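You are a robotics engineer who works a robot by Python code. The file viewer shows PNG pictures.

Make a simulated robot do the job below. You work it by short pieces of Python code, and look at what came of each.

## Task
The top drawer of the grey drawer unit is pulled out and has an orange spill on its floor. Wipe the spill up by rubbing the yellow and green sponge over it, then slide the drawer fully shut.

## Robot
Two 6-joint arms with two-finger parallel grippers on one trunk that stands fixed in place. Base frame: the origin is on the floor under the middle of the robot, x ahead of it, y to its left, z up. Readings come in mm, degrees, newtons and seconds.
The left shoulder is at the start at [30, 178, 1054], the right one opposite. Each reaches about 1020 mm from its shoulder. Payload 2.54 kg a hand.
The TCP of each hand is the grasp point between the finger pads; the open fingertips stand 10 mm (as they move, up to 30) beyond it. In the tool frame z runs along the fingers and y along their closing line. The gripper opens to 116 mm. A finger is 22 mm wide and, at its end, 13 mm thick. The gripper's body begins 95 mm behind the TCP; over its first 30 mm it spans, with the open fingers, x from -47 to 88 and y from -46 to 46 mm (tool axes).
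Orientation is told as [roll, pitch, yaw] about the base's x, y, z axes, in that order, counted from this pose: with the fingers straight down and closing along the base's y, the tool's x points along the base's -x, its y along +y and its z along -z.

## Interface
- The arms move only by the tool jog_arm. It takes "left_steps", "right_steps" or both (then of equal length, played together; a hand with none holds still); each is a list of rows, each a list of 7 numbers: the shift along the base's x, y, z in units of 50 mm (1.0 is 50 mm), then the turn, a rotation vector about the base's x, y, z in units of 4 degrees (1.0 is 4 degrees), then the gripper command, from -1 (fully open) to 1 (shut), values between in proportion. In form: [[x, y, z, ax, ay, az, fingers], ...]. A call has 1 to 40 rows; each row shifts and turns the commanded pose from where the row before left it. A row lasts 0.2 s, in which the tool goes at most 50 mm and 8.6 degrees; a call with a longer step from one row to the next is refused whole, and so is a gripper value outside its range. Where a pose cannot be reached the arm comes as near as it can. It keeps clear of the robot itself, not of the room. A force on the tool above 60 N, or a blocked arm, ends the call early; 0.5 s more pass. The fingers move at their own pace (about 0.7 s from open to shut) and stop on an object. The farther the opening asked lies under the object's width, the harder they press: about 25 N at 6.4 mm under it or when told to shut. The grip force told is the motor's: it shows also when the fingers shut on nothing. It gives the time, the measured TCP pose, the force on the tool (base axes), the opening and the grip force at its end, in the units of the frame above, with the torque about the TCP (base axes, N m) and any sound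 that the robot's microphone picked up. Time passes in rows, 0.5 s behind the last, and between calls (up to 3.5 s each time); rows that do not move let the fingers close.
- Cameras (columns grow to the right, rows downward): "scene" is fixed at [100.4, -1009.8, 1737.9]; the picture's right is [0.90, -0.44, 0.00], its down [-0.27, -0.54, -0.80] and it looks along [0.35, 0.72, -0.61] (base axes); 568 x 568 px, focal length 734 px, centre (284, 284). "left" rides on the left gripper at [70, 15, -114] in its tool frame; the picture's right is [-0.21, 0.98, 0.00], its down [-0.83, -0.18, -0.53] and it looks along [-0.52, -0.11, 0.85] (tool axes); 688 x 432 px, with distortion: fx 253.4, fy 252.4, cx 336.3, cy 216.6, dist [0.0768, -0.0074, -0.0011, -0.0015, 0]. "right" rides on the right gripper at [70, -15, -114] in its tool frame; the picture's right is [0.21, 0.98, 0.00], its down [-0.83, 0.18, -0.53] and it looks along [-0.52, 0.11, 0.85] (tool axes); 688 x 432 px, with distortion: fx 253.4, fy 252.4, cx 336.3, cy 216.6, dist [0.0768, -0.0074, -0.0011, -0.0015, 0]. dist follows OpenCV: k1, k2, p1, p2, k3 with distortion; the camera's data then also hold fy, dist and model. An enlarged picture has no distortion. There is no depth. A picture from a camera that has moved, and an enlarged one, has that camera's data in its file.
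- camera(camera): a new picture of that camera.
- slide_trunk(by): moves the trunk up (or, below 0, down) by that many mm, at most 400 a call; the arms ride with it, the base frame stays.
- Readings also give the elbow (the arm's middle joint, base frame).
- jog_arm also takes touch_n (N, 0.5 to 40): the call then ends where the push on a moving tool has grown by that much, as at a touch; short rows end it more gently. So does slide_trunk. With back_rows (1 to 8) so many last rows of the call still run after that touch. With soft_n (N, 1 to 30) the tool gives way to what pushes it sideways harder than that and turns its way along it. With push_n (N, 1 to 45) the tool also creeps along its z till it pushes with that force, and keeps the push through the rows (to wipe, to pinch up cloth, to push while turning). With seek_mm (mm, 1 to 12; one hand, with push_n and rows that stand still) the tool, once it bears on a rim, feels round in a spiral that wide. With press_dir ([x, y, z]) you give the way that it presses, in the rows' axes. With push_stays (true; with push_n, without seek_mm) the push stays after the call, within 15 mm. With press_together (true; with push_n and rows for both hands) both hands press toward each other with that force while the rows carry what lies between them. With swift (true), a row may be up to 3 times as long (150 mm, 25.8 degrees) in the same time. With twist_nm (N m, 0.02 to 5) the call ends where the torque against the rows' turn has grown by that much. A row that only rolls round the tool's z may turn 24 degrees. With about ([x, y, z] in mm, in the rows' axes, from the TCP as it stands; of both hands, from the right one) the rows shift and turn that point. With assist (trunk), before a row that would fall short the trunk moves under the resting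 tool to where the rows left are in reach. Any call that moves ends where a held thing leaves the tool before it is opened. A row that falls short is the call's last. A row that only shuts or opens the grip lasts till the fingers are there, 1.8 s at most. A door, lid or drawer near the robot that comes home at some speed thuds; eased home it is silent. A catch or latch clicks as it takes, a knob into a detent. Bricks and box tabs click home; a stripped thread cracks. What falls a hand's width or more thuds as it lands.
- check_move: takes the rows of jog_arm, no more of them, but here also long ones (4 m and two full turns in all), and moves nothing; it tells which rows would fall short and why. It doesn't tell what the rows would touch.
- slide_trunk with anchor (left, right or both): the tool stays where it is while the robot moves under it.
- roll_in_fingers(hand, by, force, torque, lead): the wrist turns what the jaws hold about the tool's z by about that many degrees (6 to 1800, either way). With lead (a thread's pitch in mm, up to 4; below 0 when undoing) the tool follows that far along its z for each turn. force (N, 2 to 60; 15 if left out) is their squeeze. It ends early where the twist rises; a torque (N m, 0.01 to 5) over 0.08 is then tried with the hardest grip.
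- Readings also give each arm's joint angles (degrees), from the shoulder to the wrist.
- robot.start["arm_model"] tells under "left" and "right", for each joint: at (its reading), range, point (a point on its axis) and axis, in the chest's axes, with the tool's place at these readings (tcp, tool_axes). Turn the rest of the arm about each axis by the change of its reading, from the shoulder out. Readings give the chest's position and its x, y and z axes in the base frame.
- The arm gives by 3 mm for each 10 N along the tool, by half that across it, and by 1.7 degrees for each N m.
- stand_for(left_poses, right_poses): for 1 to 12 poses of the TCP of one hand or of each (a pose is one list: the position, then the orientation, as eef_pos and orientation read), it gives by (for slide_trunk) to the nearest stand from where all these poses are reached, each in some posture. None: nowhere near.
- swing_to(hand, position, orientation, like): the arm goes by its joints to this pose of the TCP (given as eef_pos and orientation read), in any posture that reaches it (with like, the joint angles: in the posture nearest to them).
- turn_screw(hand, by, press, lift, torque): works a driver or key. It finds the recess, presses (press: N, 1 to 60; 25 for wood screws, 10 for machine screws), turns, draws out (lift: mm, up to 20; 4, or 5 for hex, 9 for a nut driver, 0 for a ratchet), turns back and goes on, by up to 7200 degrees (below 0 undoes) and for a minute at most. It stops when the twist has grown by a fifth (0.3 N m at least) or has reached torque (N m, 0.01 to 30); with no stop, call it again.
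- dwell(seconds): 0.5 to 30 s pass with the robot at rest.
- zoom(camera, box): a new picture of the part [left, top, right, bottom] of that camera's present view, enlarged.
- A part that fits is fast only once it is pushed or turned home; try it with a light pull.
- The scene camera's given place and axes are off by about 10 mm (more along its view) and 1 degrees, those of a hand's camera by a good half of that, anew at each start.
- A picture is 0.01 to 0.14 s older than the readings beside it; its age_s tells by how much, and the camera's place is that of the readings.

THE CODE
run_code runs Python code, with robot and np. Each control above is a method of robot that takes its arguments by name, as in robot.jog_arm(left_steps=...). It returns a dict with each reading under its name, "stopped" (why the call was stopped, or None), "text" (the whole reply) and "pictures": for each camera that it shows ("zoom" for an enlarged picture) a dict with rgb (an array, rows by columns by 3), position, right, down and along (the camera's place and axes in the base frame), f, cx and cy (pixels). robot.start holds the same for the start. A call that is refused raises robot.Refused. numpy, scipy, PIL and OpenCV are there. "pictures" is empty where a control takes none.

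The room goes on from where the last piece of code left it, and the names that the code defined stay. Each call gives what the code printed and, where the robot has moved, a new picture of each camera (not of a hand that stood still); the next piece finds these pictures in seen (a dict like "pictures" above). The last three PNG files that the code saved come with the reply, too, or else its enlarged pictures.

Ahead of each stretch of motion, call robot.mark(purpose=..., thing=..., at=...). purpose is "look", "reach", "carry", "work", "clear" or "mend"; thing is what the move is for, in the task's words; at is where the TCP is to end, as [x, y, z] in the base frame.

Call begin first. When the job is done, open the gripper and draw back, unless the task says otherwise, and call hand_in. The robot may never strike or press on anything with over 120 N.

Request:
begin()

```text
The code runs in /workdir/runs/start0.
clock: 0.0
left_eef_pos: [501.7, 83.9, 1136.8]
left_orientation: [-0.1, -0.1, -0.1]
left_wrist_force: [-0.1, 0.0, -0.6]
left_moment: [-0.04, 0.01, 0.01]
left_width: 116.1
left_grip_force: 0.0
left_joint angles: [-11.2, 8.6, 0.0, 93.3, 0.0, 89.9, 11.2]
left_elbow: [79.8, 168.3, 1401.6]
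right_eef_pos: [366.4, -283.4, 1079.3]
right_orientation: [0.0, 0.1, 0.0]
right_wrist_force: [0.4, -0.3, 0.6]
right_moment: [0.0, 0.01, -0.03]
right_width: 116.0
right_grip_force: 0.1
right_joint angles: [17.4, -11.3, 0.0, 103.1, 0.0, 89.9, -17.4]
right_elbow: [-33.4, -156.8, 1399.1]
trunk travel left (down, up): [-102.0, 438.0]
chest position: [2.1, 0.5, 1052.5]
chest axes: [[1.0, 0.0, -0.002], [0.0, 1.0, 0.0004], [0.002, -0.0004, 1.0]]
at 0 s; pictures: scene, right, left
```

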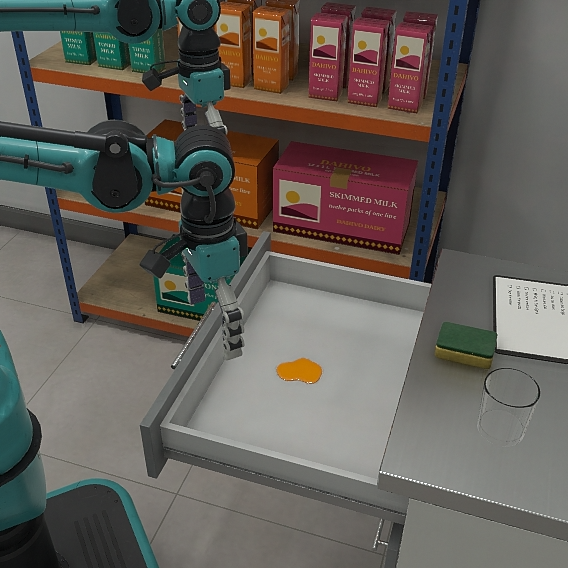

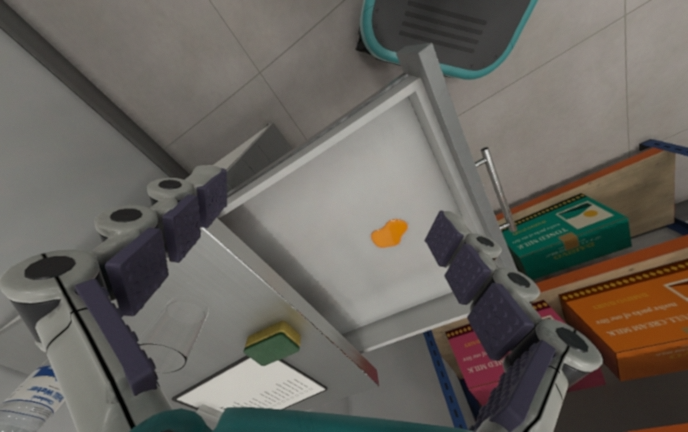

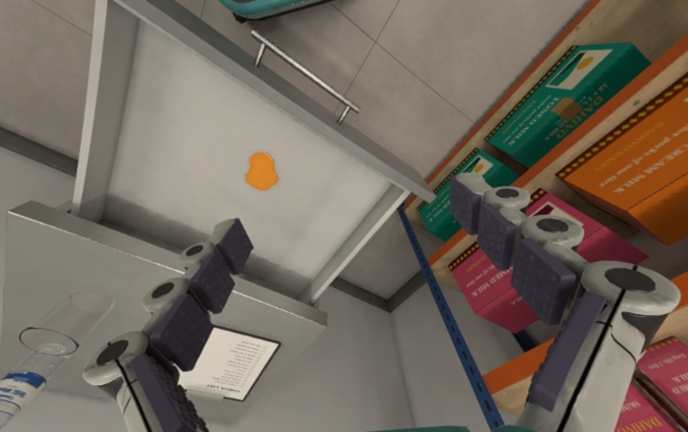

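```python
import cv2, json
from PIL import Image
S=robot.start
print(S.keys())
for k,p in S['pictures'].items():
    print(k,{a:(b if a!='rgb' else b.shape) for a,b in p.items()})
print(S['arm_model'])
P0=S['pictures']
z=robot.zoom(camera='scene',box=[400,280,568,448])
z2=robot.zoom(camera='scene',box=[130,220,450,540])
print({a:(b if a!='rgb' else b.shape) for a,b in z['pictures']['zoom'].items()})
```

```text
dict_keys(['stopped', 'text', 'clock', 'left_eef_pos', 'left_orientation', 'left_wrist_force', 'left_moment', 'left_width', 'left_grip_force', 'left_joint angles', 'left_elbow', 'right_eef_pos', 'right_orientation', 'right_wrist_force', 'right_moment', 'right_width', 'right_grip_force', 'right_joint angles', 'right_elbow', 'trunk travel left (down, up)', 'chest position', 'chest axes', 'pictures', 'arm_model'])
scene {'position': array([  100.4, -1009.8,  1737.9]), 'right': array([ 0.8988, -0.4383,  0.    ]), 'down': array([-0.2654, -0.5443, -0.7958]), 'along': array([ 0.3488,  0.7153, -0.6056]), 'f': 734.5, 'cx': 284.0, 'cy': 284.0, 'age_s': 0.044, 'rgb': (568, 568, 3)}
right {'position': array([ 295.6, -297.9, 1195.8]), 'right': array([-0.2141,  0.9768,  0.0014]), 'down': array([0.8263, 0.1803, 0.5335]), 'along': array([ 0.5209,  0.1154, -0.8457]), 'f': 253.4, 'cx': 336.3, 'cy': 216.6, 'fy': 252.4, 'dist': array([ 0.0768, -0.0074, -0.0011, -0.0015,  0.    ]), 'model': 'radial', 'age_s': 0.025, 'rgb': (432, 688, 3)}
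left {'position': array([ 432.6,   99.5, 1251.4]), 'right': array([2.154e-01, 9.765e-01, 9.000e-04]), 'down': array([ 0.8264, -0.1827,  0.5325]), 'along': array([ 0.5202, -0.114 , -0.8463]), 'f': 253.4, 'cx': 336.3, 'cy': 216.6, 'fy': 252.4, 'dist': array([ 0.0768, -0.0074, -0.0011, -0.0015,  0.    ]), 'model': 'radial', 'age_s': 0.016, 'rgb': (432, 688, 3)}
{'left': {'at': [-11.23, 8.63, 0.0, 93.26, -0.01, 89.93, 11.23], 'range': [[-129.0, 129.0], [-52.0, 84.0], [0.0, 0.0], [28.0, 167.0], [-164.0, 164.0], [-115.0, 115.0], [-172.0, 172.0]], 'point': [[28.2, 178.5, -162.5], [27.9, 178.6, 1.3], [43.3, 175.5, 106.2], [79.3, 168.4, 351.0], [398.9, 104.9, 333.1], [497.0, 85.4, 333.3], [497.2, 85.4, 268.3]], 'axis': [[-0.002, 0.0004, 1.0], [0.0, 0.0, 0.0], [0.0, 0.0, 0.0], [0.0, 0.0, 0.0], [-0.9809, 0.1947, -0.002], [0.1947, 0.9809, 0.0001], [-0.0031, 0.0005, 1.0]], 'slides': [False, False, False, False, False, False, False], 'tcp': [497.8, 85.3, 88.3], 'tool_axes': [[-1.0, 0.0, -0.0031], [0.0, 1.0, -0.0005], [0.0031, -0.0005, -1.0]]}, 'right': {'at': [17.41, -11.29, 0.0, 103.1, 0.01, 89.94, -17.41], 'range': [[-129.0, 129.0], [-52.0, 84.0], [0.0, 0.0], [28.0, 167.0], [-164.0, 164.0], [-115.0, 115.0], [-172.0, 172.0]], 'point': [[28.2, -177.8, -162.3], [27.9, -177.7, 1.4], [7.9, -171.4, 105.4], [-38.8, -156.8, 348.1], [264.6, -252.0, 274.7], [360.1, -281.9, 274.9], [360.3, -282.0, 209.9]], 'axis': [[0.002, -0.0004, -1.0], [0.0, 0.0, 0.0], [0.0, 0.0, 0.0], [0.0, 0.0, 0.0], [0.9542, -0.2992, 0.002], [0.2992, 0.9542, 0.0004], [0.003, -0.0005, -1.0]], 'slides': [False, False, False, False, False, False, False], 'tcp': [360.8, -282.0, 29.9], 'tool_axes': [[-1.0, 0.0001, -0.003], [0.0, 1.0, -0.0005], [0.003, -0.0005, -1.0]]}}
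{'position': array([  100.4, -1009.8,  1737.9]), 'right': array([ 0.8988, -0.4383,  0.    ]), 'down': array([-0.2654, -0.5443, -0.7958]), 'along': array([ 0.3488,  0.7153, -0.6056]), 'f': 2483.4, 'cx': -392.2, 'cy': 13.5, 'age_s': 0.044, 'rgb': (568, 568, 3)}
at 0 s; pictures: 002_zoom.png, 003_zoom.png
```

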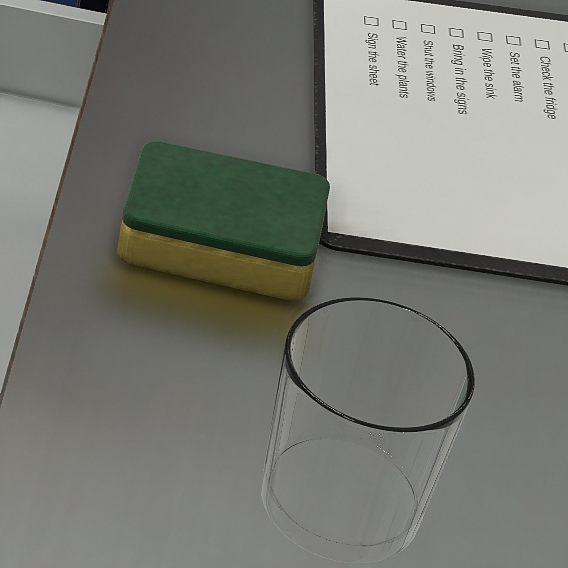

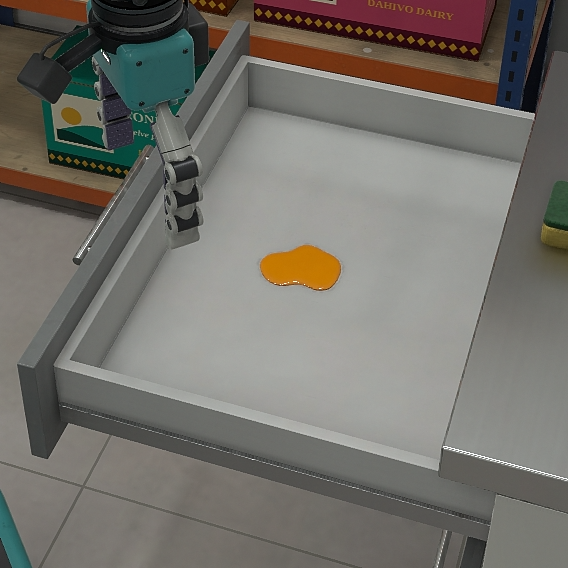

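```python
ZS1=z['pictures']['zoom']; ZS2=z2['pictures']['zoom']
def ray(p,u,v):
    if 'dist' in p and p['dist'] is not None and np.any(p['dist']):
        K=np.array([[p['f'],0,p['cx']],[0,p.get('fy',p['f']),p['cy']],[0,0,1]])
        x,y=cv2.undistortPointsIter(np.array([[[u,v]]],float),K,np.array(p['dist']),None,None,(3,100,1e-9))[0,0]
    else:
        x=(u-p['cx'])/p['f']; y=(v-p['cy'])/p.get('fy',p['f'])
    d=x*np.array(p['right'])+y*np.array(p['down'])+np.array(p['along'])
    return np.array(p['position'],float),d/np.linalg.norm(d)
def tri(*obs):
    A=np.zeros((3,3));b=np.zeros(3);R=[ray(*o) for o in obs]
    for o,d in R:
        M=np.eye(3)-np.outer(d,d);A+=M;b+=M@o
    X=np.linalg.solve(A,b)
    return X.round(1),[round(float(np.linalg.norm(np.cross(X-o,d))),1) for o,d in R]
def onz(p,u,v,zz):
    o,d=ray(p,u,v); return (o+d*(zz-o[2])/d[2]).round(1)
def proj(p,X):
    d=np.array(X,float)-p['position']; c=np.array([d@p['right'],d@p['down'],d@p['along']])
    K=np.array([[p['f'],0,p['cx']],[0,p.get('fy',p['f']),p['cy']],[0,0,1]])
    dist=np.array(p['dist']) if 'dist' in p else np.zeros(5)
    return cv2.projectPoints(c[None],np.zeros(3),np.zeros(3),K,dist)[0][0,0].round(1)
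ZR1=robot.zoom(camera='right',box=[130,270,340,410])['pictures']['zoom']
ZR2=robot.zoom(camera='right',box=[180,20,560,400])['pictures']['zoom']
ZL1=robot.zoom(camera='left',box=[0,0,450,360])['pictures']['zoom']
for q in (ZR1,ZR2,ZL1): print({a:(b if a!='rgb' else b.shape) for a,b in q.items()})
```

```text
{'position': array([ 295.6, -297.9, 1195.8]), 'right': array([-0.2141,  0.9768,  0.0014]), 'down': array([0.8263, 0.1803, 0.5335]), 'along': array([ 0.5209,  0.1154, -0.8457]), 'f': 808.0, 'cx': 651.3, 'cy': -163.8, 'age_s': 0.025, 'rgb': (433, 688, 3)}
{'position': array([ 295.6, -297.9, 1195.8]), 'right': array([-0.2141,  0.9768,  0.0014]), 'down': array([0.8263, 0.1803, 0.5335]), 'along': array([ 0.5209,  0.1154, -0.8457]), 'f': 299.0, 'cx': 307.4, 'cy': 223.0, 'age_s': 0.025, 'rgb': (433, 688, 3)}
{'position': array([ 432.6,   99.5, 1251.4]), 'right': array([2.154e-01, 9.765e-01, 9.000e-04]), 'down': array([ 0.8264, -0.1827,  0.5325]), 'along': array([ 0.5202, -0.114 , -0.8463]), 'f': 318.7, 'cx': 416.1, 'cy': 257.7, 'age_s': 0.016, 'rgb': (433, 688, 3)}
at 0 s; pictures: 004_zoom.png, 005_zoom.png, 006_zoom.png
```

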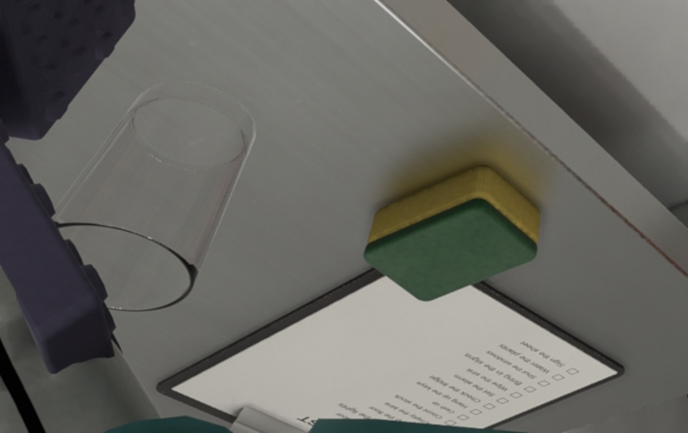

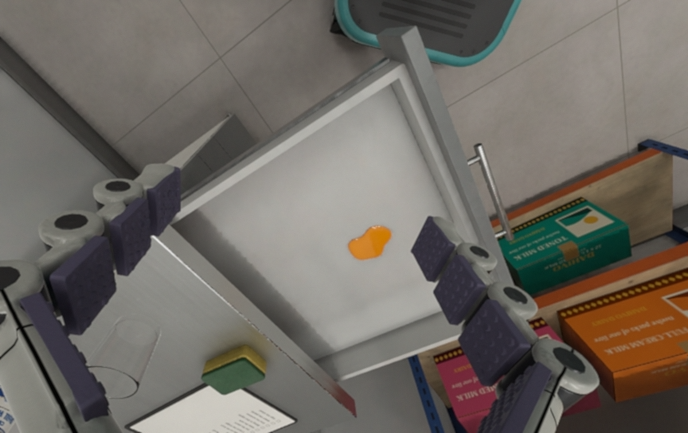

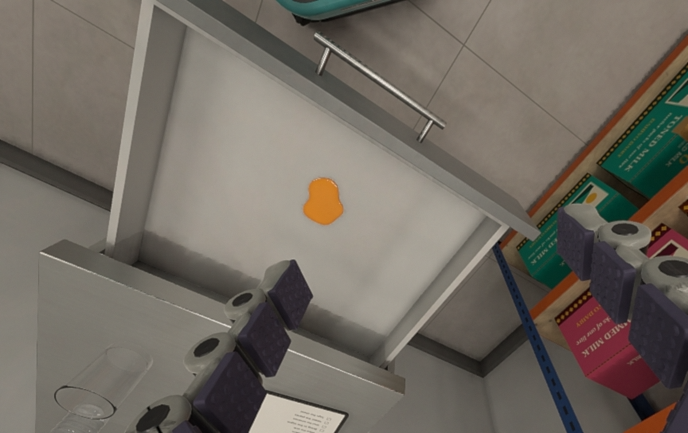

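```python
def blob(p):
    hsv=cv2.cvtColor(p['rgb'],cv2.COLOR_RGB2HSV)
    return ((hsv[...,0]>8)&(hsv[...,0]<24)&(hsv[...,1]>150)&(hsv[...,2]>120)).astype(np.uint8)
def blob_at(p,u,v):
    n,l,st,c=cv2.connectedComponentsWithStats(blob(p)); i=l[v,u]; return (l==i).astype(np.uint8),c[i]
ms,cs=blob_at(ZS2,300,268); mr,cr=blob_at(ZR2,370,243); ml,cl=blob_at(ZL1,323,200)
print('spill',tri((ZS2,*cs),(ZR2,*cr),(ZL1,*cl)),tri((ZR2,*cr),(ZL1,*cl)))
print('handle R',tri((ZS2,77,261),(ZR2,479,146),(ZL1,316,36)),tri((ZR2,479,146),(ZL1,316,36)))
print('handle L',tri((ZS2,150,149),(ZR2,511,240),(ZL1,444,126)),tri((ZR2,511,240),(ZL1,444,126)))
print('top FR',tri((ZS2,441,447),(ZL1,40,254)))
print('top FL',tri((ZS2,553,52),(ZL1,404,394),(ZR2,355,417)),tri((ZL1,404,394),(ZR2,355,417)))
print('clip corner',tri((ZR1,625,371),(ZL1,348,414)))
print('clip corner2',tri((ZR1,625,371),(P0['scene'],493,276)))
print('sponge top near-front',tri((ZS1,120,221),(ZR1,480,195)))
print('sponge top far-front',tri((ZS1,147,139),(ZR1,541,252)))
print('sponge top far-back',tri((ZS1,333,176),(ZR1,425,304)))
print('sponge top near-back',tri((ZS1,315,257),(ZR1,361,256)))
print('sponge bottom near-front',tri((ZS1,116,262),(ZR1,483,163)))
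print('sponge bottom near-back',tri((ZS1,306,303),(ZR1,375,207)))
print('drawer floor FR',tri((ZS2,101,367),(ZR2,391,84)))
print('drawer wall top inner FR',tri((ZS2,71,360),(ZR2,398,78)))
print('front panel top R outer',tri((ZS2,18,362),(ZR2,416,26)))
print('front panel top R inner',tri((ZS2,34,366),(ZR2,401,34)))
print('front panel top L outer',tri((ZS2,238,20),(ZL1,540,231)))
print('front panel top L inner',tri((ZS2,249,22),(ZL1,533,240)))
```

```text
spill (array([ 592.2, -102. ,  741.4]), [13.3, 9.6, 9.6]) (array([ 605.8, -105.4,  725.6]), [1.4, 1.4])
handle R (array([372.1, -15.7, 766.7]), [18.4, 7.8, 11.8]) (array([380.5, -18.6, 758.6]), [2.7, 2.7])
handle L (array([509.9, 120.7, 774.9]), [17.7, 9.3, 10.8]) (array([521.4, 121.6, 763.5]), [1.7, 1.7])
top FR (array([ 535.3, -452.9,  873.8]), [10.4, 10.4])
top FL (array([940.5, -41.4, 882.9]), [8.2, 7.2, 11.7]) (array([969.3, -42.6, 867.3]), [0.4, 0.4])
clip corner (array([ 998. , -165.5,  874.5]), [0.6, 0.6])
clip corner2 (array([ 953.9, -172.4,  896.5]), [2.6, 2.6])
sponge top near-front (array([ 725. , -302.8,  916.6]), [1.0, 1.0])
sponge top far-front (array([ 771.1, -260.6,  919.1]), [1.8, 1.8])
sponge top far-back (array([ 837.4, -325.2,  921.4]), [0.3, 0.3])
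sponge top near-back (array([ 793.2, -366.8,  919.8]), [0.3, 0.3])
sponge bottom near-front (array([ 724.7, -305.5,  894.2]), [1.0, 1.0])
sponge bottom near-back (array([ 793.9, -367.2,  888.4]), [0.5, 0.5])
drawer floor FR (array([ 321.9, -187.3,  800.6]), [1.6, 1.6])
drawer wall top inner FR (array([ 304.4, -184. ,  817.2]), [10.6, 10.6])
front panel top R outer (array([ 255.1, -188.9,  840.3]), [11.2, 11.2])
front panel top R inner (array([ 265.5, -202.8,  844.7]), [10.4, 10.4])
front panel top L outer (array([658.9, 221.9, 860. ]), [7.4, 7.4])
front panel top L inner (array([669.7, 211.7, 860.8]), [8.3, 8.3])
at 0 s; pictures: none, as the robot has not moved
```

```python
def Z(cam,box): return robot.zoom(camera=cam,box=box)['pictures']['zoom']
A1=Z('scene',[125,340,275,490])
A2=Z('scene',[180,210,330,360])
A3=Z('scene',[330,420,478,568])
```

```text
at 0 s; pictures: 007_zoom.png, 008_zoom.png, 009_zoom.png
```

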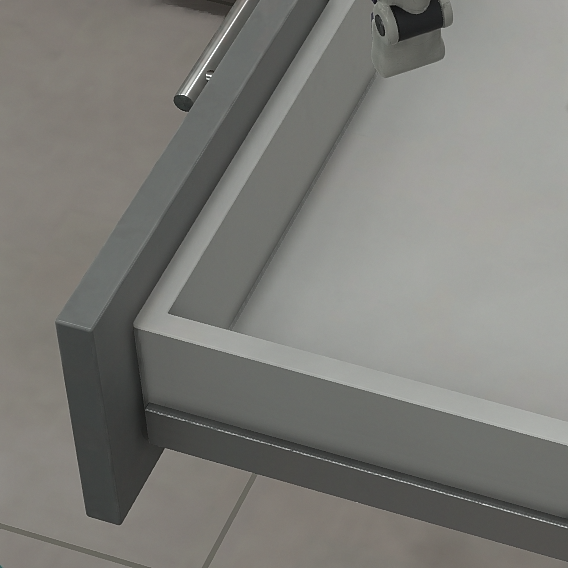

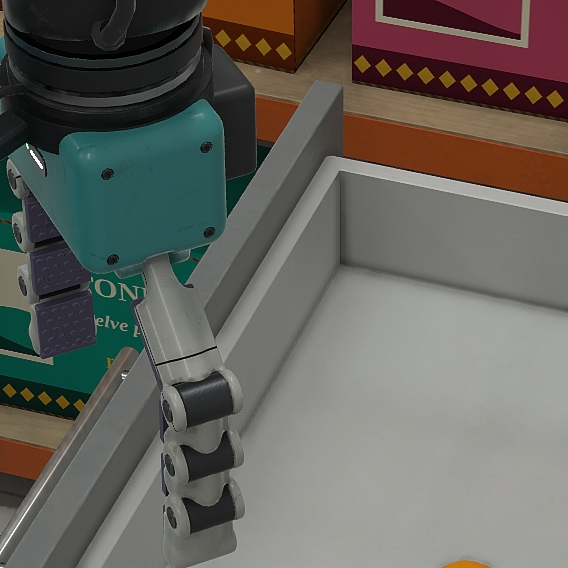

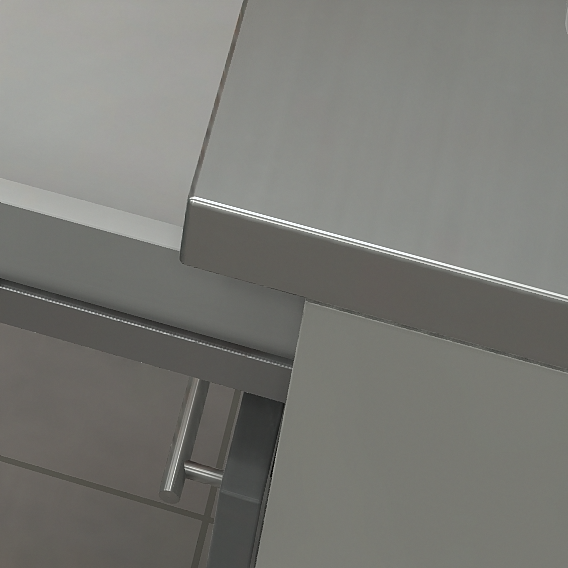

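```python
B1=Z('left',[230,15,390,135])
B2=Z('left',[280,160,460,340])
B3=Z('left',[0,170,150,370])
```

```text
at 0 s; pictures: 010_zoom.png, 011_zoom.png, 012_zoom.png
```

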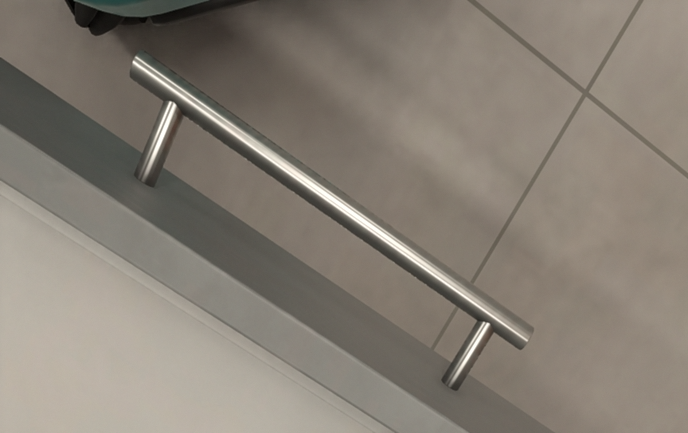

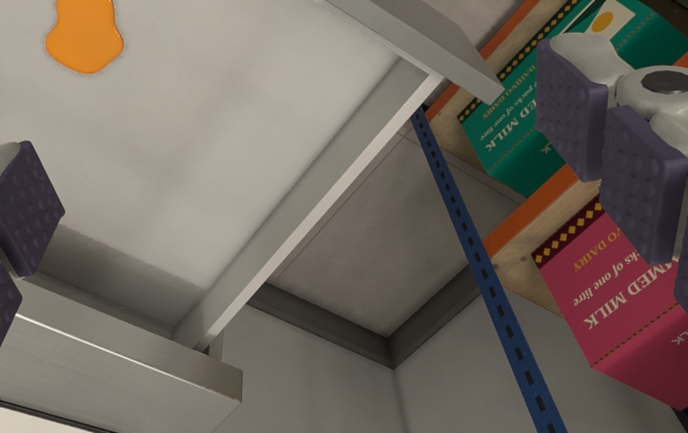

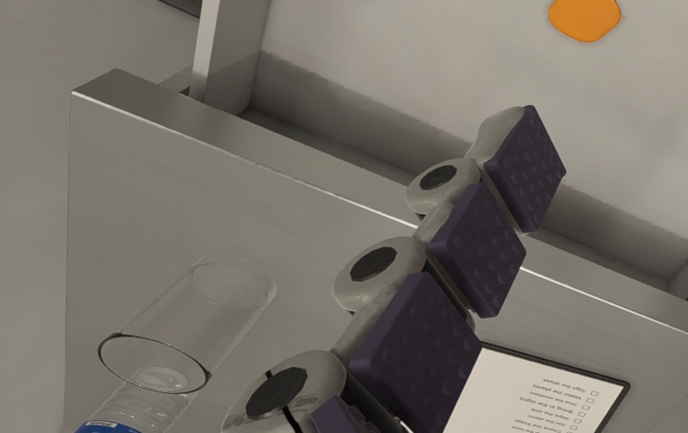

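```python
C1=Z('right',[350,30,500,130])
C2=Z('right',[360,135,540,255])
C3=Z('right',[260,300,410,400])
```

```text
at 0 s; pictures: 013_zoom.png, 014_zoom.png, 015_zoom.png
```

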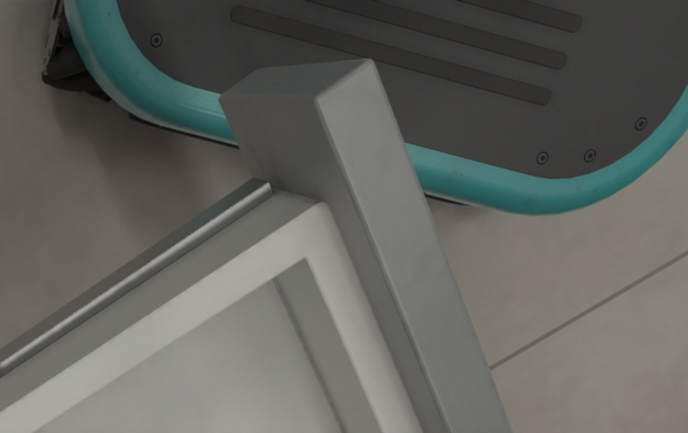

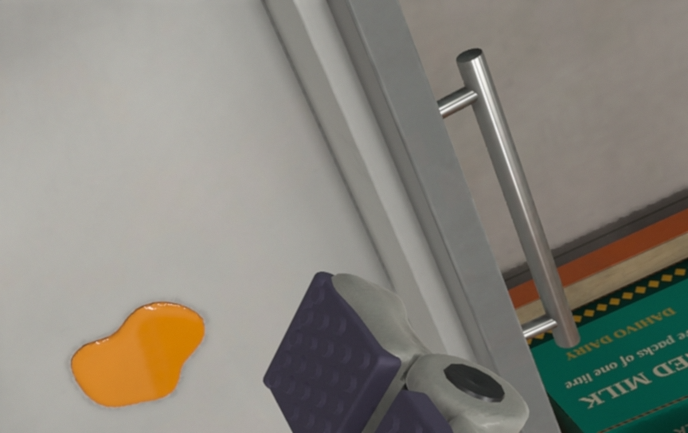

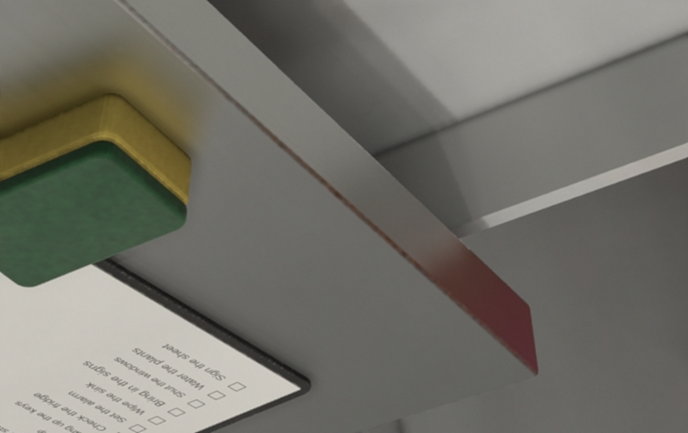

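```python
from scipy.optimize import least_squares
from scipy.spatial.transform import Rotation as Rot
A4=Z('scene',[410,230,530,350])
A5=Z('scene',[425,305,505,385])
C4=Z('right',[235,315,310,370])
```

```text
at 0 s; pictures: 016_zoom.png, 017_zoom.png, 018_zoom.png
```

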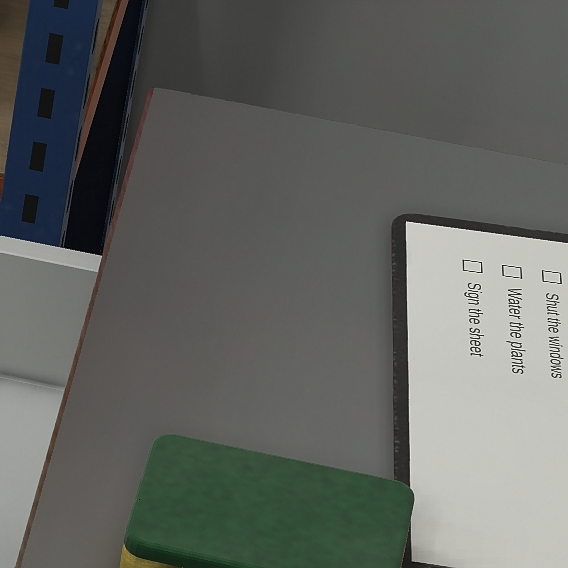

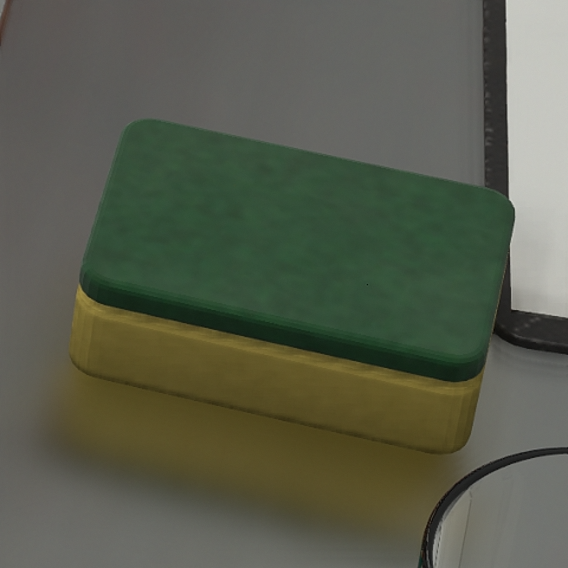

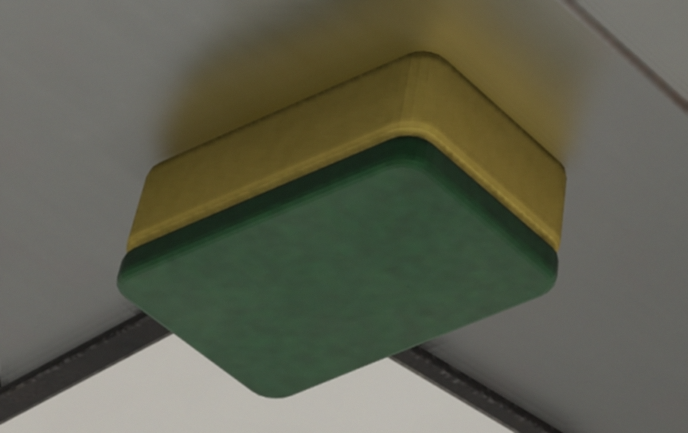

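```python
pts={
'pRo':[('s',A1,56,321),('r',C1,373,58)],
'pRi':[('s',A1,92,329),('r',C1,316,98)],
'pRib':[('s',A1,120,525),('r',C1,219,96)],
'pRob':[('s',A1,86,515),('r',C1,255,68)],
'wFR':[('s',A1,167,313),('r',C1,306,257)],
'wFL':[('s',A2,340,170),('l',B2,431,74)],
'pLo':[('s',A2,318,79),('l',B2,504,88)],
'pLi':[('s',A2,343,85),('l',B2,491,104)],
'hR':[('s',A1,183,102),('l',B1,137,64),('r',C2,470,56)],
'hL':[('s',A2,130,354),('l',B1,527,338),('r',C2,568,342)],
'cFR':[('s',A3,190,198),('l',B3,71,92)],
'cFRb':[('s',A3,180,262),('l',B3,116,68)],
'cFL':[('s',A4,153,87),('l',B2,242,402),('r',C3,538,374)],
'cFLb':[('l',B2,242,370),('r',C3,529,306)],
'paper':[('s',A4,406,222),('r',C3,301,387),('l',B3,624,387)],
'box':[('s',A4,472,266),('r',C3,237,386),('l',B3,595,393)],
'spill':[('s',ZS2,*cs),('r',ZR2,*cr),('l',ZL1,*cl)],
}
names=list(pts)
def adj(p,c):
    R=Rot.from_rotvec(np.radians(c[3:])).as_matrix()
    q=dict(p); q['position']=p['position']+c[:3]
    for k in('right','down','along'): q[k]=R@p[k]
    return q
def pj(p,X):
    d=X-p['position']; zc=d@p['along']
    return np.array([p['cx']+p['f']*(d@p['right'])/zc,p['cy']+p['f']*(d@p['down'])/zc])
X0=np.array([tri(*[o[1:] for o in pts[n]])[0] for n in names])
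def res(x,show=False):
    cams={'s':x[0:6],'l':x[6:12],'r':x[12:18]}
    X=dict(zip(names,x[18:].reshape(-1,3)))
    r=[]
    for n in names:
        for c,p,u,v in pts[n]:
            e=(pj(adj(p,cams[c]),X[n])-[u,v])/p['f']/(0.0006 if c=='s' else 0.0018)
            if show: print(n,c,e.round(1))
            r+=list(e)
    r+=list(x[0:3]/8)+list(x[3:6]/0.7)+list(x[6:9]/4)+list(x[9:12]/.4)+list(x[12:15]/4)+list(x[15:18]/.4)
    for a,b in[('pRo','pLo'),('pRi','pLi'),('pRo','pRi'),('wFR','wFL'),('hR','hL'),('cFR','cFL'),('cFRb','cFLb')]:
        r.append((X[a][2]-X[b][2])/1.)
    for a,b in[('pRo','pRob'),('pRi','pRib'),('cFR','cFRb'),('cFL','cFLb')]:
        r+=list((X[a][:2]-X[b][:2])/1.)
    ang=lambda a,b:np.arctan2(*(X[b]-X[a])[1::-1])
    r+=[(ang('pRo','pLo')-ang('cFR','cFL'))/.002,(ang('wFR','wFL')-ang('cFR','cFL'))/.003,(ang('hR','hL')-ang('cFR','cFL'))/.006,(X['paper'][2]-X['cFL'][2]-4)/2]
    return np.array(r)
sol=least_squares(res,np.r_[np.zeros(18),X0.ravel()],loss='soft_l1')
print(sol.cost,sol.x[:18].reshape(3,6).round(2))
XX=dict(zip(names,sol.x[18:].reshape(-1,3)))
cov=np.linalg.inv(sol.jac.T@sol.jac); sd=np.sqrt(np.diag(cov))[18:].reshape(-1,3)
for n,s in zip(names,sd): print(n,XX[n].round(1),s.round(1))
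print(np.abs(res(sol.x)).max())
CS,CL,CR=sol.x[:18].reshape(3,6)
d=XX['cFL']-XX['cFR'];print('front dir',np.degrees(np.arctan2(d[1],d[0])),np.linalg.norm(d))
a5=adj(A5,CS);c4=adj(C4,CR)
for n,a,b in[('nf',(78,277),(412,152)),('ff',(131,113),(566,282)),('fb',(522,195),(272,407)),('nb',(483,366),(108,287))]:
    print(n,tri((a5,*a),(c4,*b)))
zt=XX['cFR'][2]
print('bottom',onz(a5,68,370,zt),onz(a5,468,459,zt),onz(c4,425,45,zt),onz(c4,145,168,zt),onz(c4,570,172,zt))
print('floor FL',[onz(adj(A2,CS),340,264,zz) for zz in (725,735,745)])
```

```text
6.62497378884118 [[ 1.94  1.03 -0.77 -0.71 -0.51 -0.6 ]
 [-1.25  1.05  1.86  0.09  0.29  0.02]
 [ 0.73 -1.35 -1.61  0.21  0.09 -0.03]]
pRo [ 264.1 -189.1  823.3] [3.3 3.5 5.1]
pRi [ 276.2 -200.4  823.3] [3.3 3.4 5.1]
pRib [ 276.1 -200.6  690.4] [3.4 3.6 6.1]
pRob [ 264.3 -189.7  691.3] [3.5 3.6 6.2]
wFR [ 315.5 -178.8  792.3] [3.3 3.5 5.4]
wFL [680.9 188.  792.2] [4.7 4.8 5.4]
pLo [689.3 237.2 823.4] [4.8 5.1 5.2]
pLi [701.2 226.7 823.1] [4.8 5.  5.1]
hR [378.2 -18.4 756.2] [3.4 3.6 5.3]
hL [520.6 124.3 756.4] [3.8 4.3 5.3]
cFR [ 542.4 -467.4  867.1] [3.9 3.8 5. ]
cFRb [ 542.  -467.6  828.9] [3.9 3.9 5.2]
cFL [968.4 -40.1 867.1] [6.1 4.4 5. ]
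cFLb [968.3 -40.2 829.1] [6.2 4.4 5.2]
paper [ 999.9 -171.6  872.1] [6.2 4.2 5.1]
box [1004.  -207.6  872.8] [6.2 4.2 5.1]
spill [ 604.4 -104.9  725. ] [4.  3.7 5.6]
1.6170545008776718
front dir 45.08670468879972 603.3426274109645
nf (array([ 756.5, -303.2,  898.9]), [0.1, 0.1])
ff (array([ 804.3, -259.4,  898.4]), [0.2, 0.2])
fb (array([ 869.7, -328.1,  902.1]), [0.7, 0.7])
nb (array([ 822. , -371.8,  902. ]), [0.7, 0.7])
bottom [ 759.1 -303.1  867.1] [ 827.  -370.   867.1] [ 760.7 -305.   867.1] [ 827.7 -372.1  867.1] [ 806.3 -261.6  867.1]
floor FL [array([679.4, 185.3, 725. ]), array([673.7, 173.5, 735. ]), array([668. , 161.7, 745. ])]
at 0 s; pictures: none, as the robot has not moved
```

```python
th=np.radians(45.09); W=np.array([np.cos(th),np.sin(th),0]); U=np.array([np.sin(th),-np.cos(th),0]); O=np.r_[XX['cFR'][:2],0]
def uw(X): X=np.array(X,float); return np.array([(X-O)@U,(X-O)@W,X[2]]).round(1)
def xyz(u,w,z): return O+u*U+w*W+np.array([0,0,z])
for n in names: print(n,uw(XX[n]))
zs1=adj(ZS1,CS); b3=adj(B3,CL); zs2=adj(ZS2,CS); a3=adj(A3,CS)
g=tri((zs1,380,364),(b3,154,364)); print('glass rim',g,uw(g[0]), np.linalg.norm(onz(zs1,286,345,g[0][2])-onz(zs1,474,385,g[0][2])))
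SP=np.array([813.2,-315.6,900.]); print('sponge',uw(SP))
print('clip corner',uw(onz(zs1,322,248,868)))
print('carcass front',uw(onz(a3,305,298,829)))
cn=cv2.findContours(ms,cv2.RETR_EXTERNAL,cv2.CHAIN_APPROX_NONE)[0][0][:,0]
sp=np.array([uw(onz(zs2,u,v,725)) for u,v in cn]); print('spill',sp.min(0),sp.max(0))
R0=np.array([[-1,0,0],[0,1,0],[0,0,-1.]])
def RofO(o): return Rot.from_euler('xyz',o,degrees=True)
def rowto(p0,o0,p1,o1,g):
    return list((np.array(p1,float)-p0)/50)+list((RofO(o1)*RofO(o0).inv()).as_rotvec(degrees=True)/4)+[g]
p0=np.array(S['right_eef_pos']);o0=S['right_orientation']
OG=[0,0,-46.7]
wp=[SP+[0,0,90],SP,SP+[0,0,60],xyz(-212,300,950),xyz(-212,300,755),xyz(-260,350,755)]
rows=[];pp=p0;oo=o0
for q in wp: rows.append(rowto(pp,oo,q,OG,-1));pp=q;oo=OG
print(robot.check_move(right_steps=rows)['text'])
# fingertip check in scene picture
sc=adj(P0['scene'],CS); a1=adj(A1,CS); a2=adj(A2,CS)
for dx in(-11,11): print(pj(a1,p0+[dx,-58-13,-10]),pj(a1,p0+[dx,-58,-10]),pj(a2,p0+[dx,58,-10]))
```

```text
pRo [-3.936e+02  6.000e-01  8.233e+02]
pRi [-377.     1.1  823.3]
pRib [-376.9    0.9  690.4]
pRob [-3.930e+02  4.000e-01  6.913e+02]
wFR [-364.4   44.2  792.3]
wFL [-364.6  561.9  792.2]
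pLo [-393.4  602.7  823.4]
pLi [-377.6  603.7  823.1]
hR [-433.3  202.   756.2]
hL [-433.2  403.6  756.4]
cFR [  0.    0.  867.1]
cFRb [-1.000e-01 -5.000e-01  8.289e+02]
cFL [  0.  603.3 867.1]
cFLb [1.000e-01 6.032e+02 8.291e+02]
paper [115.2 532.4 872.1]
box [143.5 509.8 872.8]
spill [-212.   300.5  725. ]
glass rim (array([ 753.9, -481.9,  959.7]), [0.1, 0.1]) [160.  139.  959.7] 79.86244424008073
sponge [ 84.6 298.7 900. ]
clip corner [135.9 312.4 868. ]
carcass front [ 48.9  -1.5 829. ]
spill [-257.3  268.3  725. ] [-169.9  338.4  725. ]
right hand would fall short: row 1, 2, 3 (row 1: the arm is stretched; short by 40.0 mm and 4.0 degrees; another posture of the arm reaches the last pose; with assist the robot looks for a place from which the rows are in reach)
[382.9152335   80.27464776] [368.28899943  56.9541421 ] [ 40.75369336 359.14179908]
[441.21458302  61.18483409] [426.16155133  38.23291787] [ 95.05973783 343.29243424]
at 0 s; pictures: scene
```

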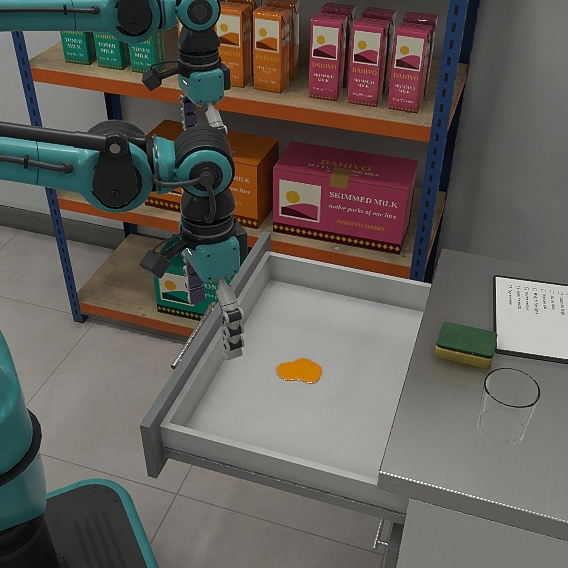

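```python
from scipy.interpolate import PchipInterpolator
def tool(o): return RofO(o).as_matrix()@R0
def gcmd(wd): return float(np.clip(1-2*wd/116,-1,1))
def chk(hand,p0,o0,wps,g=-1):
    rows=[];pp=np.array(p0,float);oo=o0
    for q,o in wps: rows.append(rowto(pp,oo,q,o,g));pp=np.array(q,float);oo=o
    return robot.check_move(**{hand+'_steps':rows})['text']
OG=[0,-18,-46.7]; tz=tool(OG)[:,2]; print(tool(OG).round(2))
G=SP-4*U+[0,0,2]; PG=G-70*tz
OW=[0,-18,0]
print(G,PG)
print(chk('right',p0,o0,[(PG,OG),(G,OG),(G-45*tz,OG),(xyz(-90,290,930),[0,-18,-20]),(xyz(-212,230,790),OW),(xyz(-212,230,755),OW),(xyz(-235,370,755),OW),(xyz(-190,370,755),OW)]))
OP=[0,-58,-44.9]; pz=tool(OP)[:,2]
print(chk('left',S['left_eef_pos'],S['left_orientation'],[(xyz(-450,303,830)-30*pz,OP),(xyz(-393,303,790)-30*pz,OP),(xyz(-200,303,790)-30*pz,OP),(xyz(40,303,790)-30*pz,OP)],1))
def bez(ctrl,t):
    c=[np.array(q,float) for q in ctrl]
    while len(c)>1: c=[a*(1-t)+b*t for a,b in zip(c[:-1],c[1:])]
    return c[0]
def path(ctrl,o0,o1,g0,g1,vmax=42,amax=7,gspan=(0,.7),ospan=(0,1),ramp=3,n=None):
    ts=np.linspace(0,1,400);P=np.array([bez(ctrl,t) for t in ts]);s=np.r_[0,np.cumsum(np.linalg.norm(np.diff(P,axis=0),axis=1))];L=s[-1]
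    rv=(RofO(o1)*RofO(o0).inv()).as_rotvec(degrees=True)
    for N in range(n or 2,41):
        v=np.array([min(1,(i+.7)/ramp,(N-i-.3)/ramp) for i in range(N)]);f=np.r_[0,np.cumsum(v)]/v.sum()
        Q=np.array([np.interp(f*L,s,P[:,k]) for k in range(3)]).T
        fo=np.clip((f-ospan[0])/(ospan[1]-ospan[0]),0,1)
        if np.linalg.norm(np.diff(Q,axis=0),axis=1).max()<=vmax and np.diff(fo).max()*np.linalg.norm(rv)<=amax: break
    fg=np.clip((f-gspan[0])/(gspan[1]-gspan[0]),0,1)
    return [[float(x) for x in list((Q[i+1]-Q[i])/50)+list(rv*(fo[i+1]-fo[i])/4)+[g0+(g1-g0)*fg[i+1]]] for i in range(N)],Q
rows,Q=path([p0,PG-90*tz-[40,0,0],PG],o0,OG,-1,gcmd(92),ospan=(0,.9))
print(len(rows),Q.round(0)); print(robot.check_move(right_steps=rows)['text'])
```

```text
[[-0.65  0.73  0.21]
 [ 0.69  0.69 -0.22]
 [-0.31 -0.   -0.95]]
[ 810.36713348 -312.77601925  902.        ] [ 795.53206666 -297.03342873  968.57395614]
every row is in reach
left hand would fall short: row 1, 2, 3, 4 (row 1: joint 3 at its end (1 is at the shoulder); short by 62.0 mm and 15.0 degrees; another posture of the arm reaches the last pose; with assist the robot looks for a place from which the rows are in reach)
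14 [[ 366. -283. 1079.]
 [ 376. -283. 1079.]
 [ 398. -283. 1077.]
 [ 434. -282. 1074.]
 [ 473. -282. 1070.]
 [ 513. -282. 1065.]
 [ 552. -282. 1060.]
 [ 591. -282. 1054.]
 [ 630. -283. 1046.]
 [ 669. -284. 1036.]
 [ 707. -286. 1025.]
 [ 743. -288. 1009.]
 [ 774. -292.  991.]
 [ 790. -295.  976.]
 [ 796. -297.  969.]]
every row is in reach
at 0 s; pictures: scene
```

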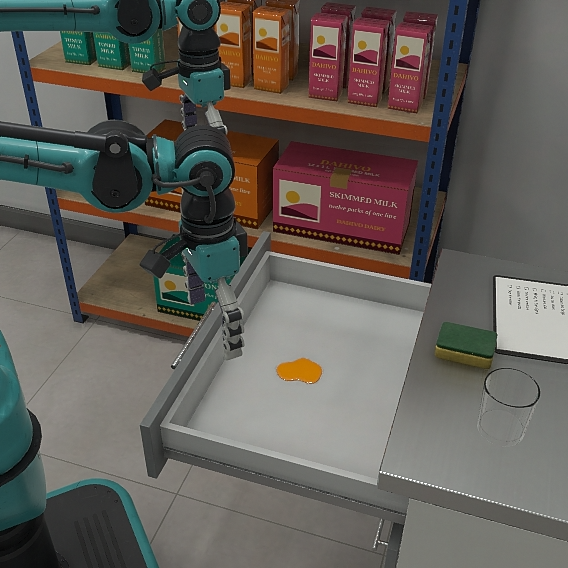

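```python
for hand in('left','right'):
  for pit,yaw in[(-30,-45),(-40,-45),(-50,-45),(-40,-20),(-50,-20)]:
    OP=[0,pit,yaw]; pz=tool(OP)[:,2]
    print(hand,pit,yaw,chk(hand,S[hand+'_eef_pos'],S[hand+'_orientation'],[(xyz(-470,303,800)-30*pz,OP),(xyz(-445,303,756)-30*pz,OP),(xyz(-400,303,780)-30*pz,OP),(xyz(-200,303,756)-30*pz,OP),(xyz(30,303,756)-30*pz,OP)],1)[:150])
```

```text
left -30 -45 left hand would fall short: row 1, 2, 3, 4 (row 1: joint 3 at its end (1 is at the shoulder); short by 22.0 mm and 3.0 degrees; another posture of the
left -40 -45 left hand would fall short: row 1, 2, 3, 4 (row 1: joint 3 at its end (1 is at the shoulder); short by 46.0 mm and 8.0 degrees; another posture of the
left -50 -45 left hand would fall short: row 1, 2, 3, 4, 5 (row 1: joint 3 at its end (1 is at the shoulder); short by 69.0 mm and 13.0 degrees; another posture of
left -40 -20 left hand would fall short: row 1, 2, 3, 4 (row 1: joint 3 at its end (1 is at the shoulder); short by 52.0 mm and 7.0 degrees; another posture of the
left -50 -20 left hand would fall short: row 1, 2, 3, 4, 5 (row 1: joint 3 at its end (1 is at the shoulder); short by 74.0 mm and 12.0 degrees; another posture of
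right -30 -45 every row is in reach
right -40 -45 every row is in reach
right -50 -45 every row is in reach
right -40 -20 right hand would fall short: row 1, 2, 3, 4, 5 (row 1: joint 3 at its end (1 is at the shoulder); short by 8.0 mm and 1.0 degrees; another posture of 
right -50 -20 right hand would fall short: row 1, 2, 3, 4, 5 (row 1: joint 3 at its end (1 is at the shoulder); short by 86.0 mm and 10.0 degrees; another posture o
at 0 s; pictures: scene
```

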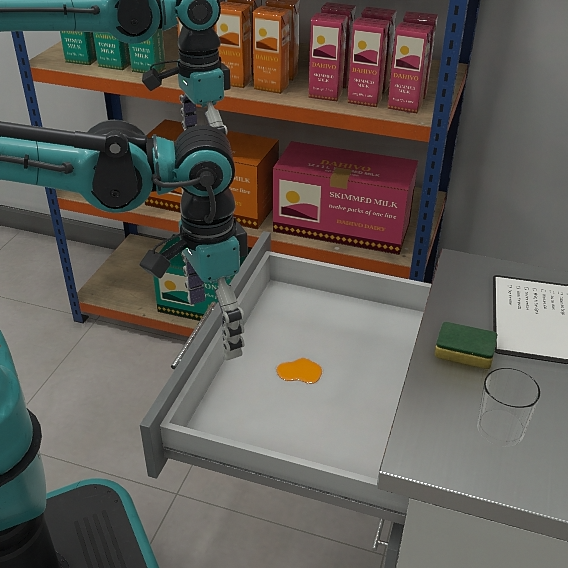

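```python
robot.mark(purpose='reach',thing='yellow and green sponge',at=[float(x) for x in G])
r=robot.jog_arm(right_steps=rows); print(r['text'])
P1=r['pictures']; print(P1.keys())
D1=Z('scene',[380,230,530,380])
```

```text
clock: 4.2
left_eef_pos: [501.9, 83.8, 1136.9]
left_orientation: [-0.1, 0.0, -0.1]
left_wrist_force: [0.3, -0.5, 0.0]
left_moment: [0.01, 0.04, -0.03]
left_width: 116.1
left_grip_force: 0.0
left_joint angles: [-11.3, 8.4, 0.0, 93.2, 0.0, 89.9, 11.3]
left_elbow: [82.1, 168.3, 1403.8]
right_eef_pos: [793.0, -295.4, 970.9]
right_orientation: [-0.2, -18.1, -46.8]
right_wrist_force: [0.6, 0.0, 0.0]
right_moment: [0.0, -0.02, 0.02]
right_width: 93.1
right_grip_force: 0.2
right_joint angles: [4.9, 54.6, 0.0, 99.1, -12.4, 76.6, 43.3]
right_elbow: [318.1, -203.7, 1257.9]
right joints allow a turn about the tool's z of: [130.0, -210.0]
trunk travel left (down, up): [-102.0, 438.0]
chest position: [4.3, -0.2, 1052.1]
chest axes: [[1.0, 0.0, -0.0034], [0.0, 1.0, 0.0004], [0.0034, -0.0004, 1.0]]
dict_keys([])
at 4 s; pictures: scene, right, 037_zoom.png
```

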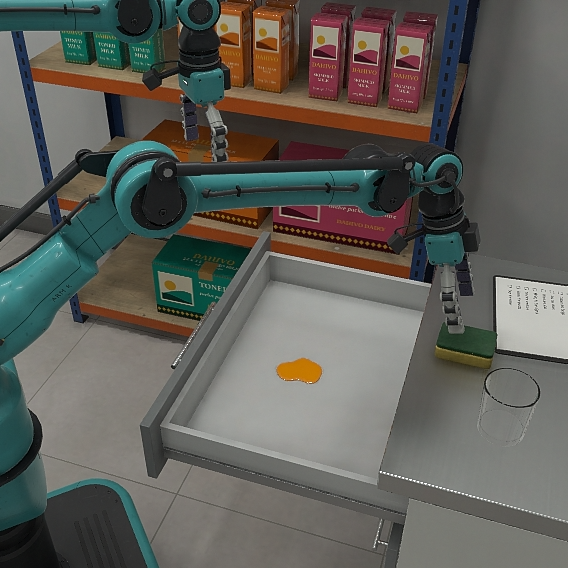

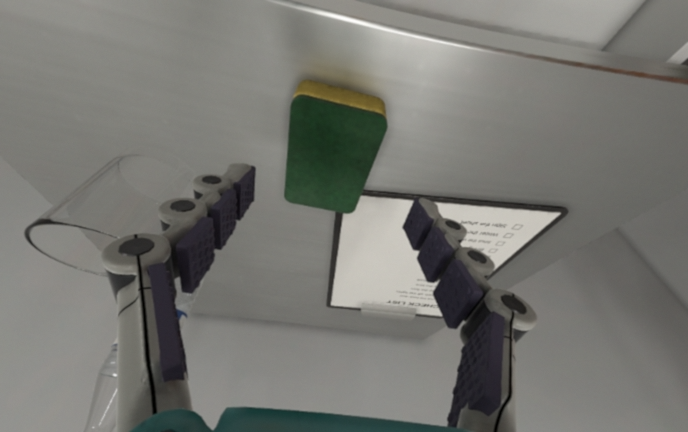

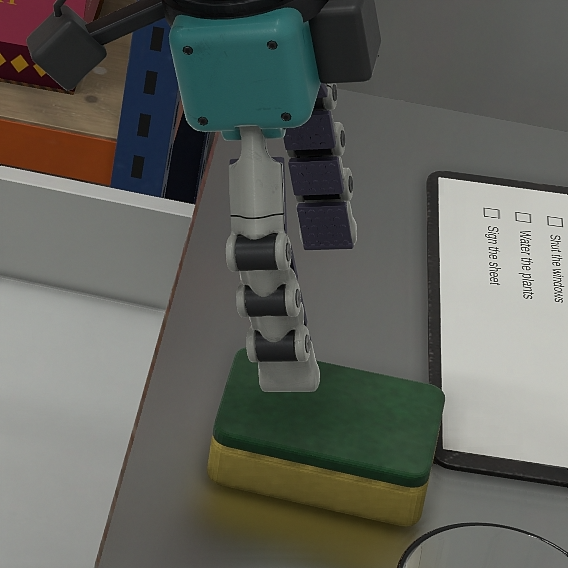

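```python
r1=r
E1=Z('right',[220,60,450,255])
E2=Z('right',[440,180,590,270])
def adjh(p,c,o_now,o_start=[0,0.1,0]):
    R=(RofO(o_now)*RofO(o_start).inv()).as_matrix()
    return adj(p,np.r_[R@c[:3],R@c[3:]])
e1=adjh(E1,CR,r['right_orientation']); e2=adjh(E2,CR,r['right_orientation']); d1=adj(D1,CS)
for X in([756.5,-303.2,898.9],[804.3,-259.4,898.4],[869.7,-328.1,902.1],[822,-371.8,902]): print(pj(e1,np.array(X)))
print(pj(e2,XX['paper']),pj(e2,XX['box']))
```

```text
[265.65471037  88.11780058]
[482.45569936 140.35435123]
[397.81964601 348.1680531 ]
[243.54511515 318.08786857]
[568.13423718 170.22861373] [379.19003642 234.70375621]
at 4 s; pictures: 039_zoom.png, 040_zoom.png
```

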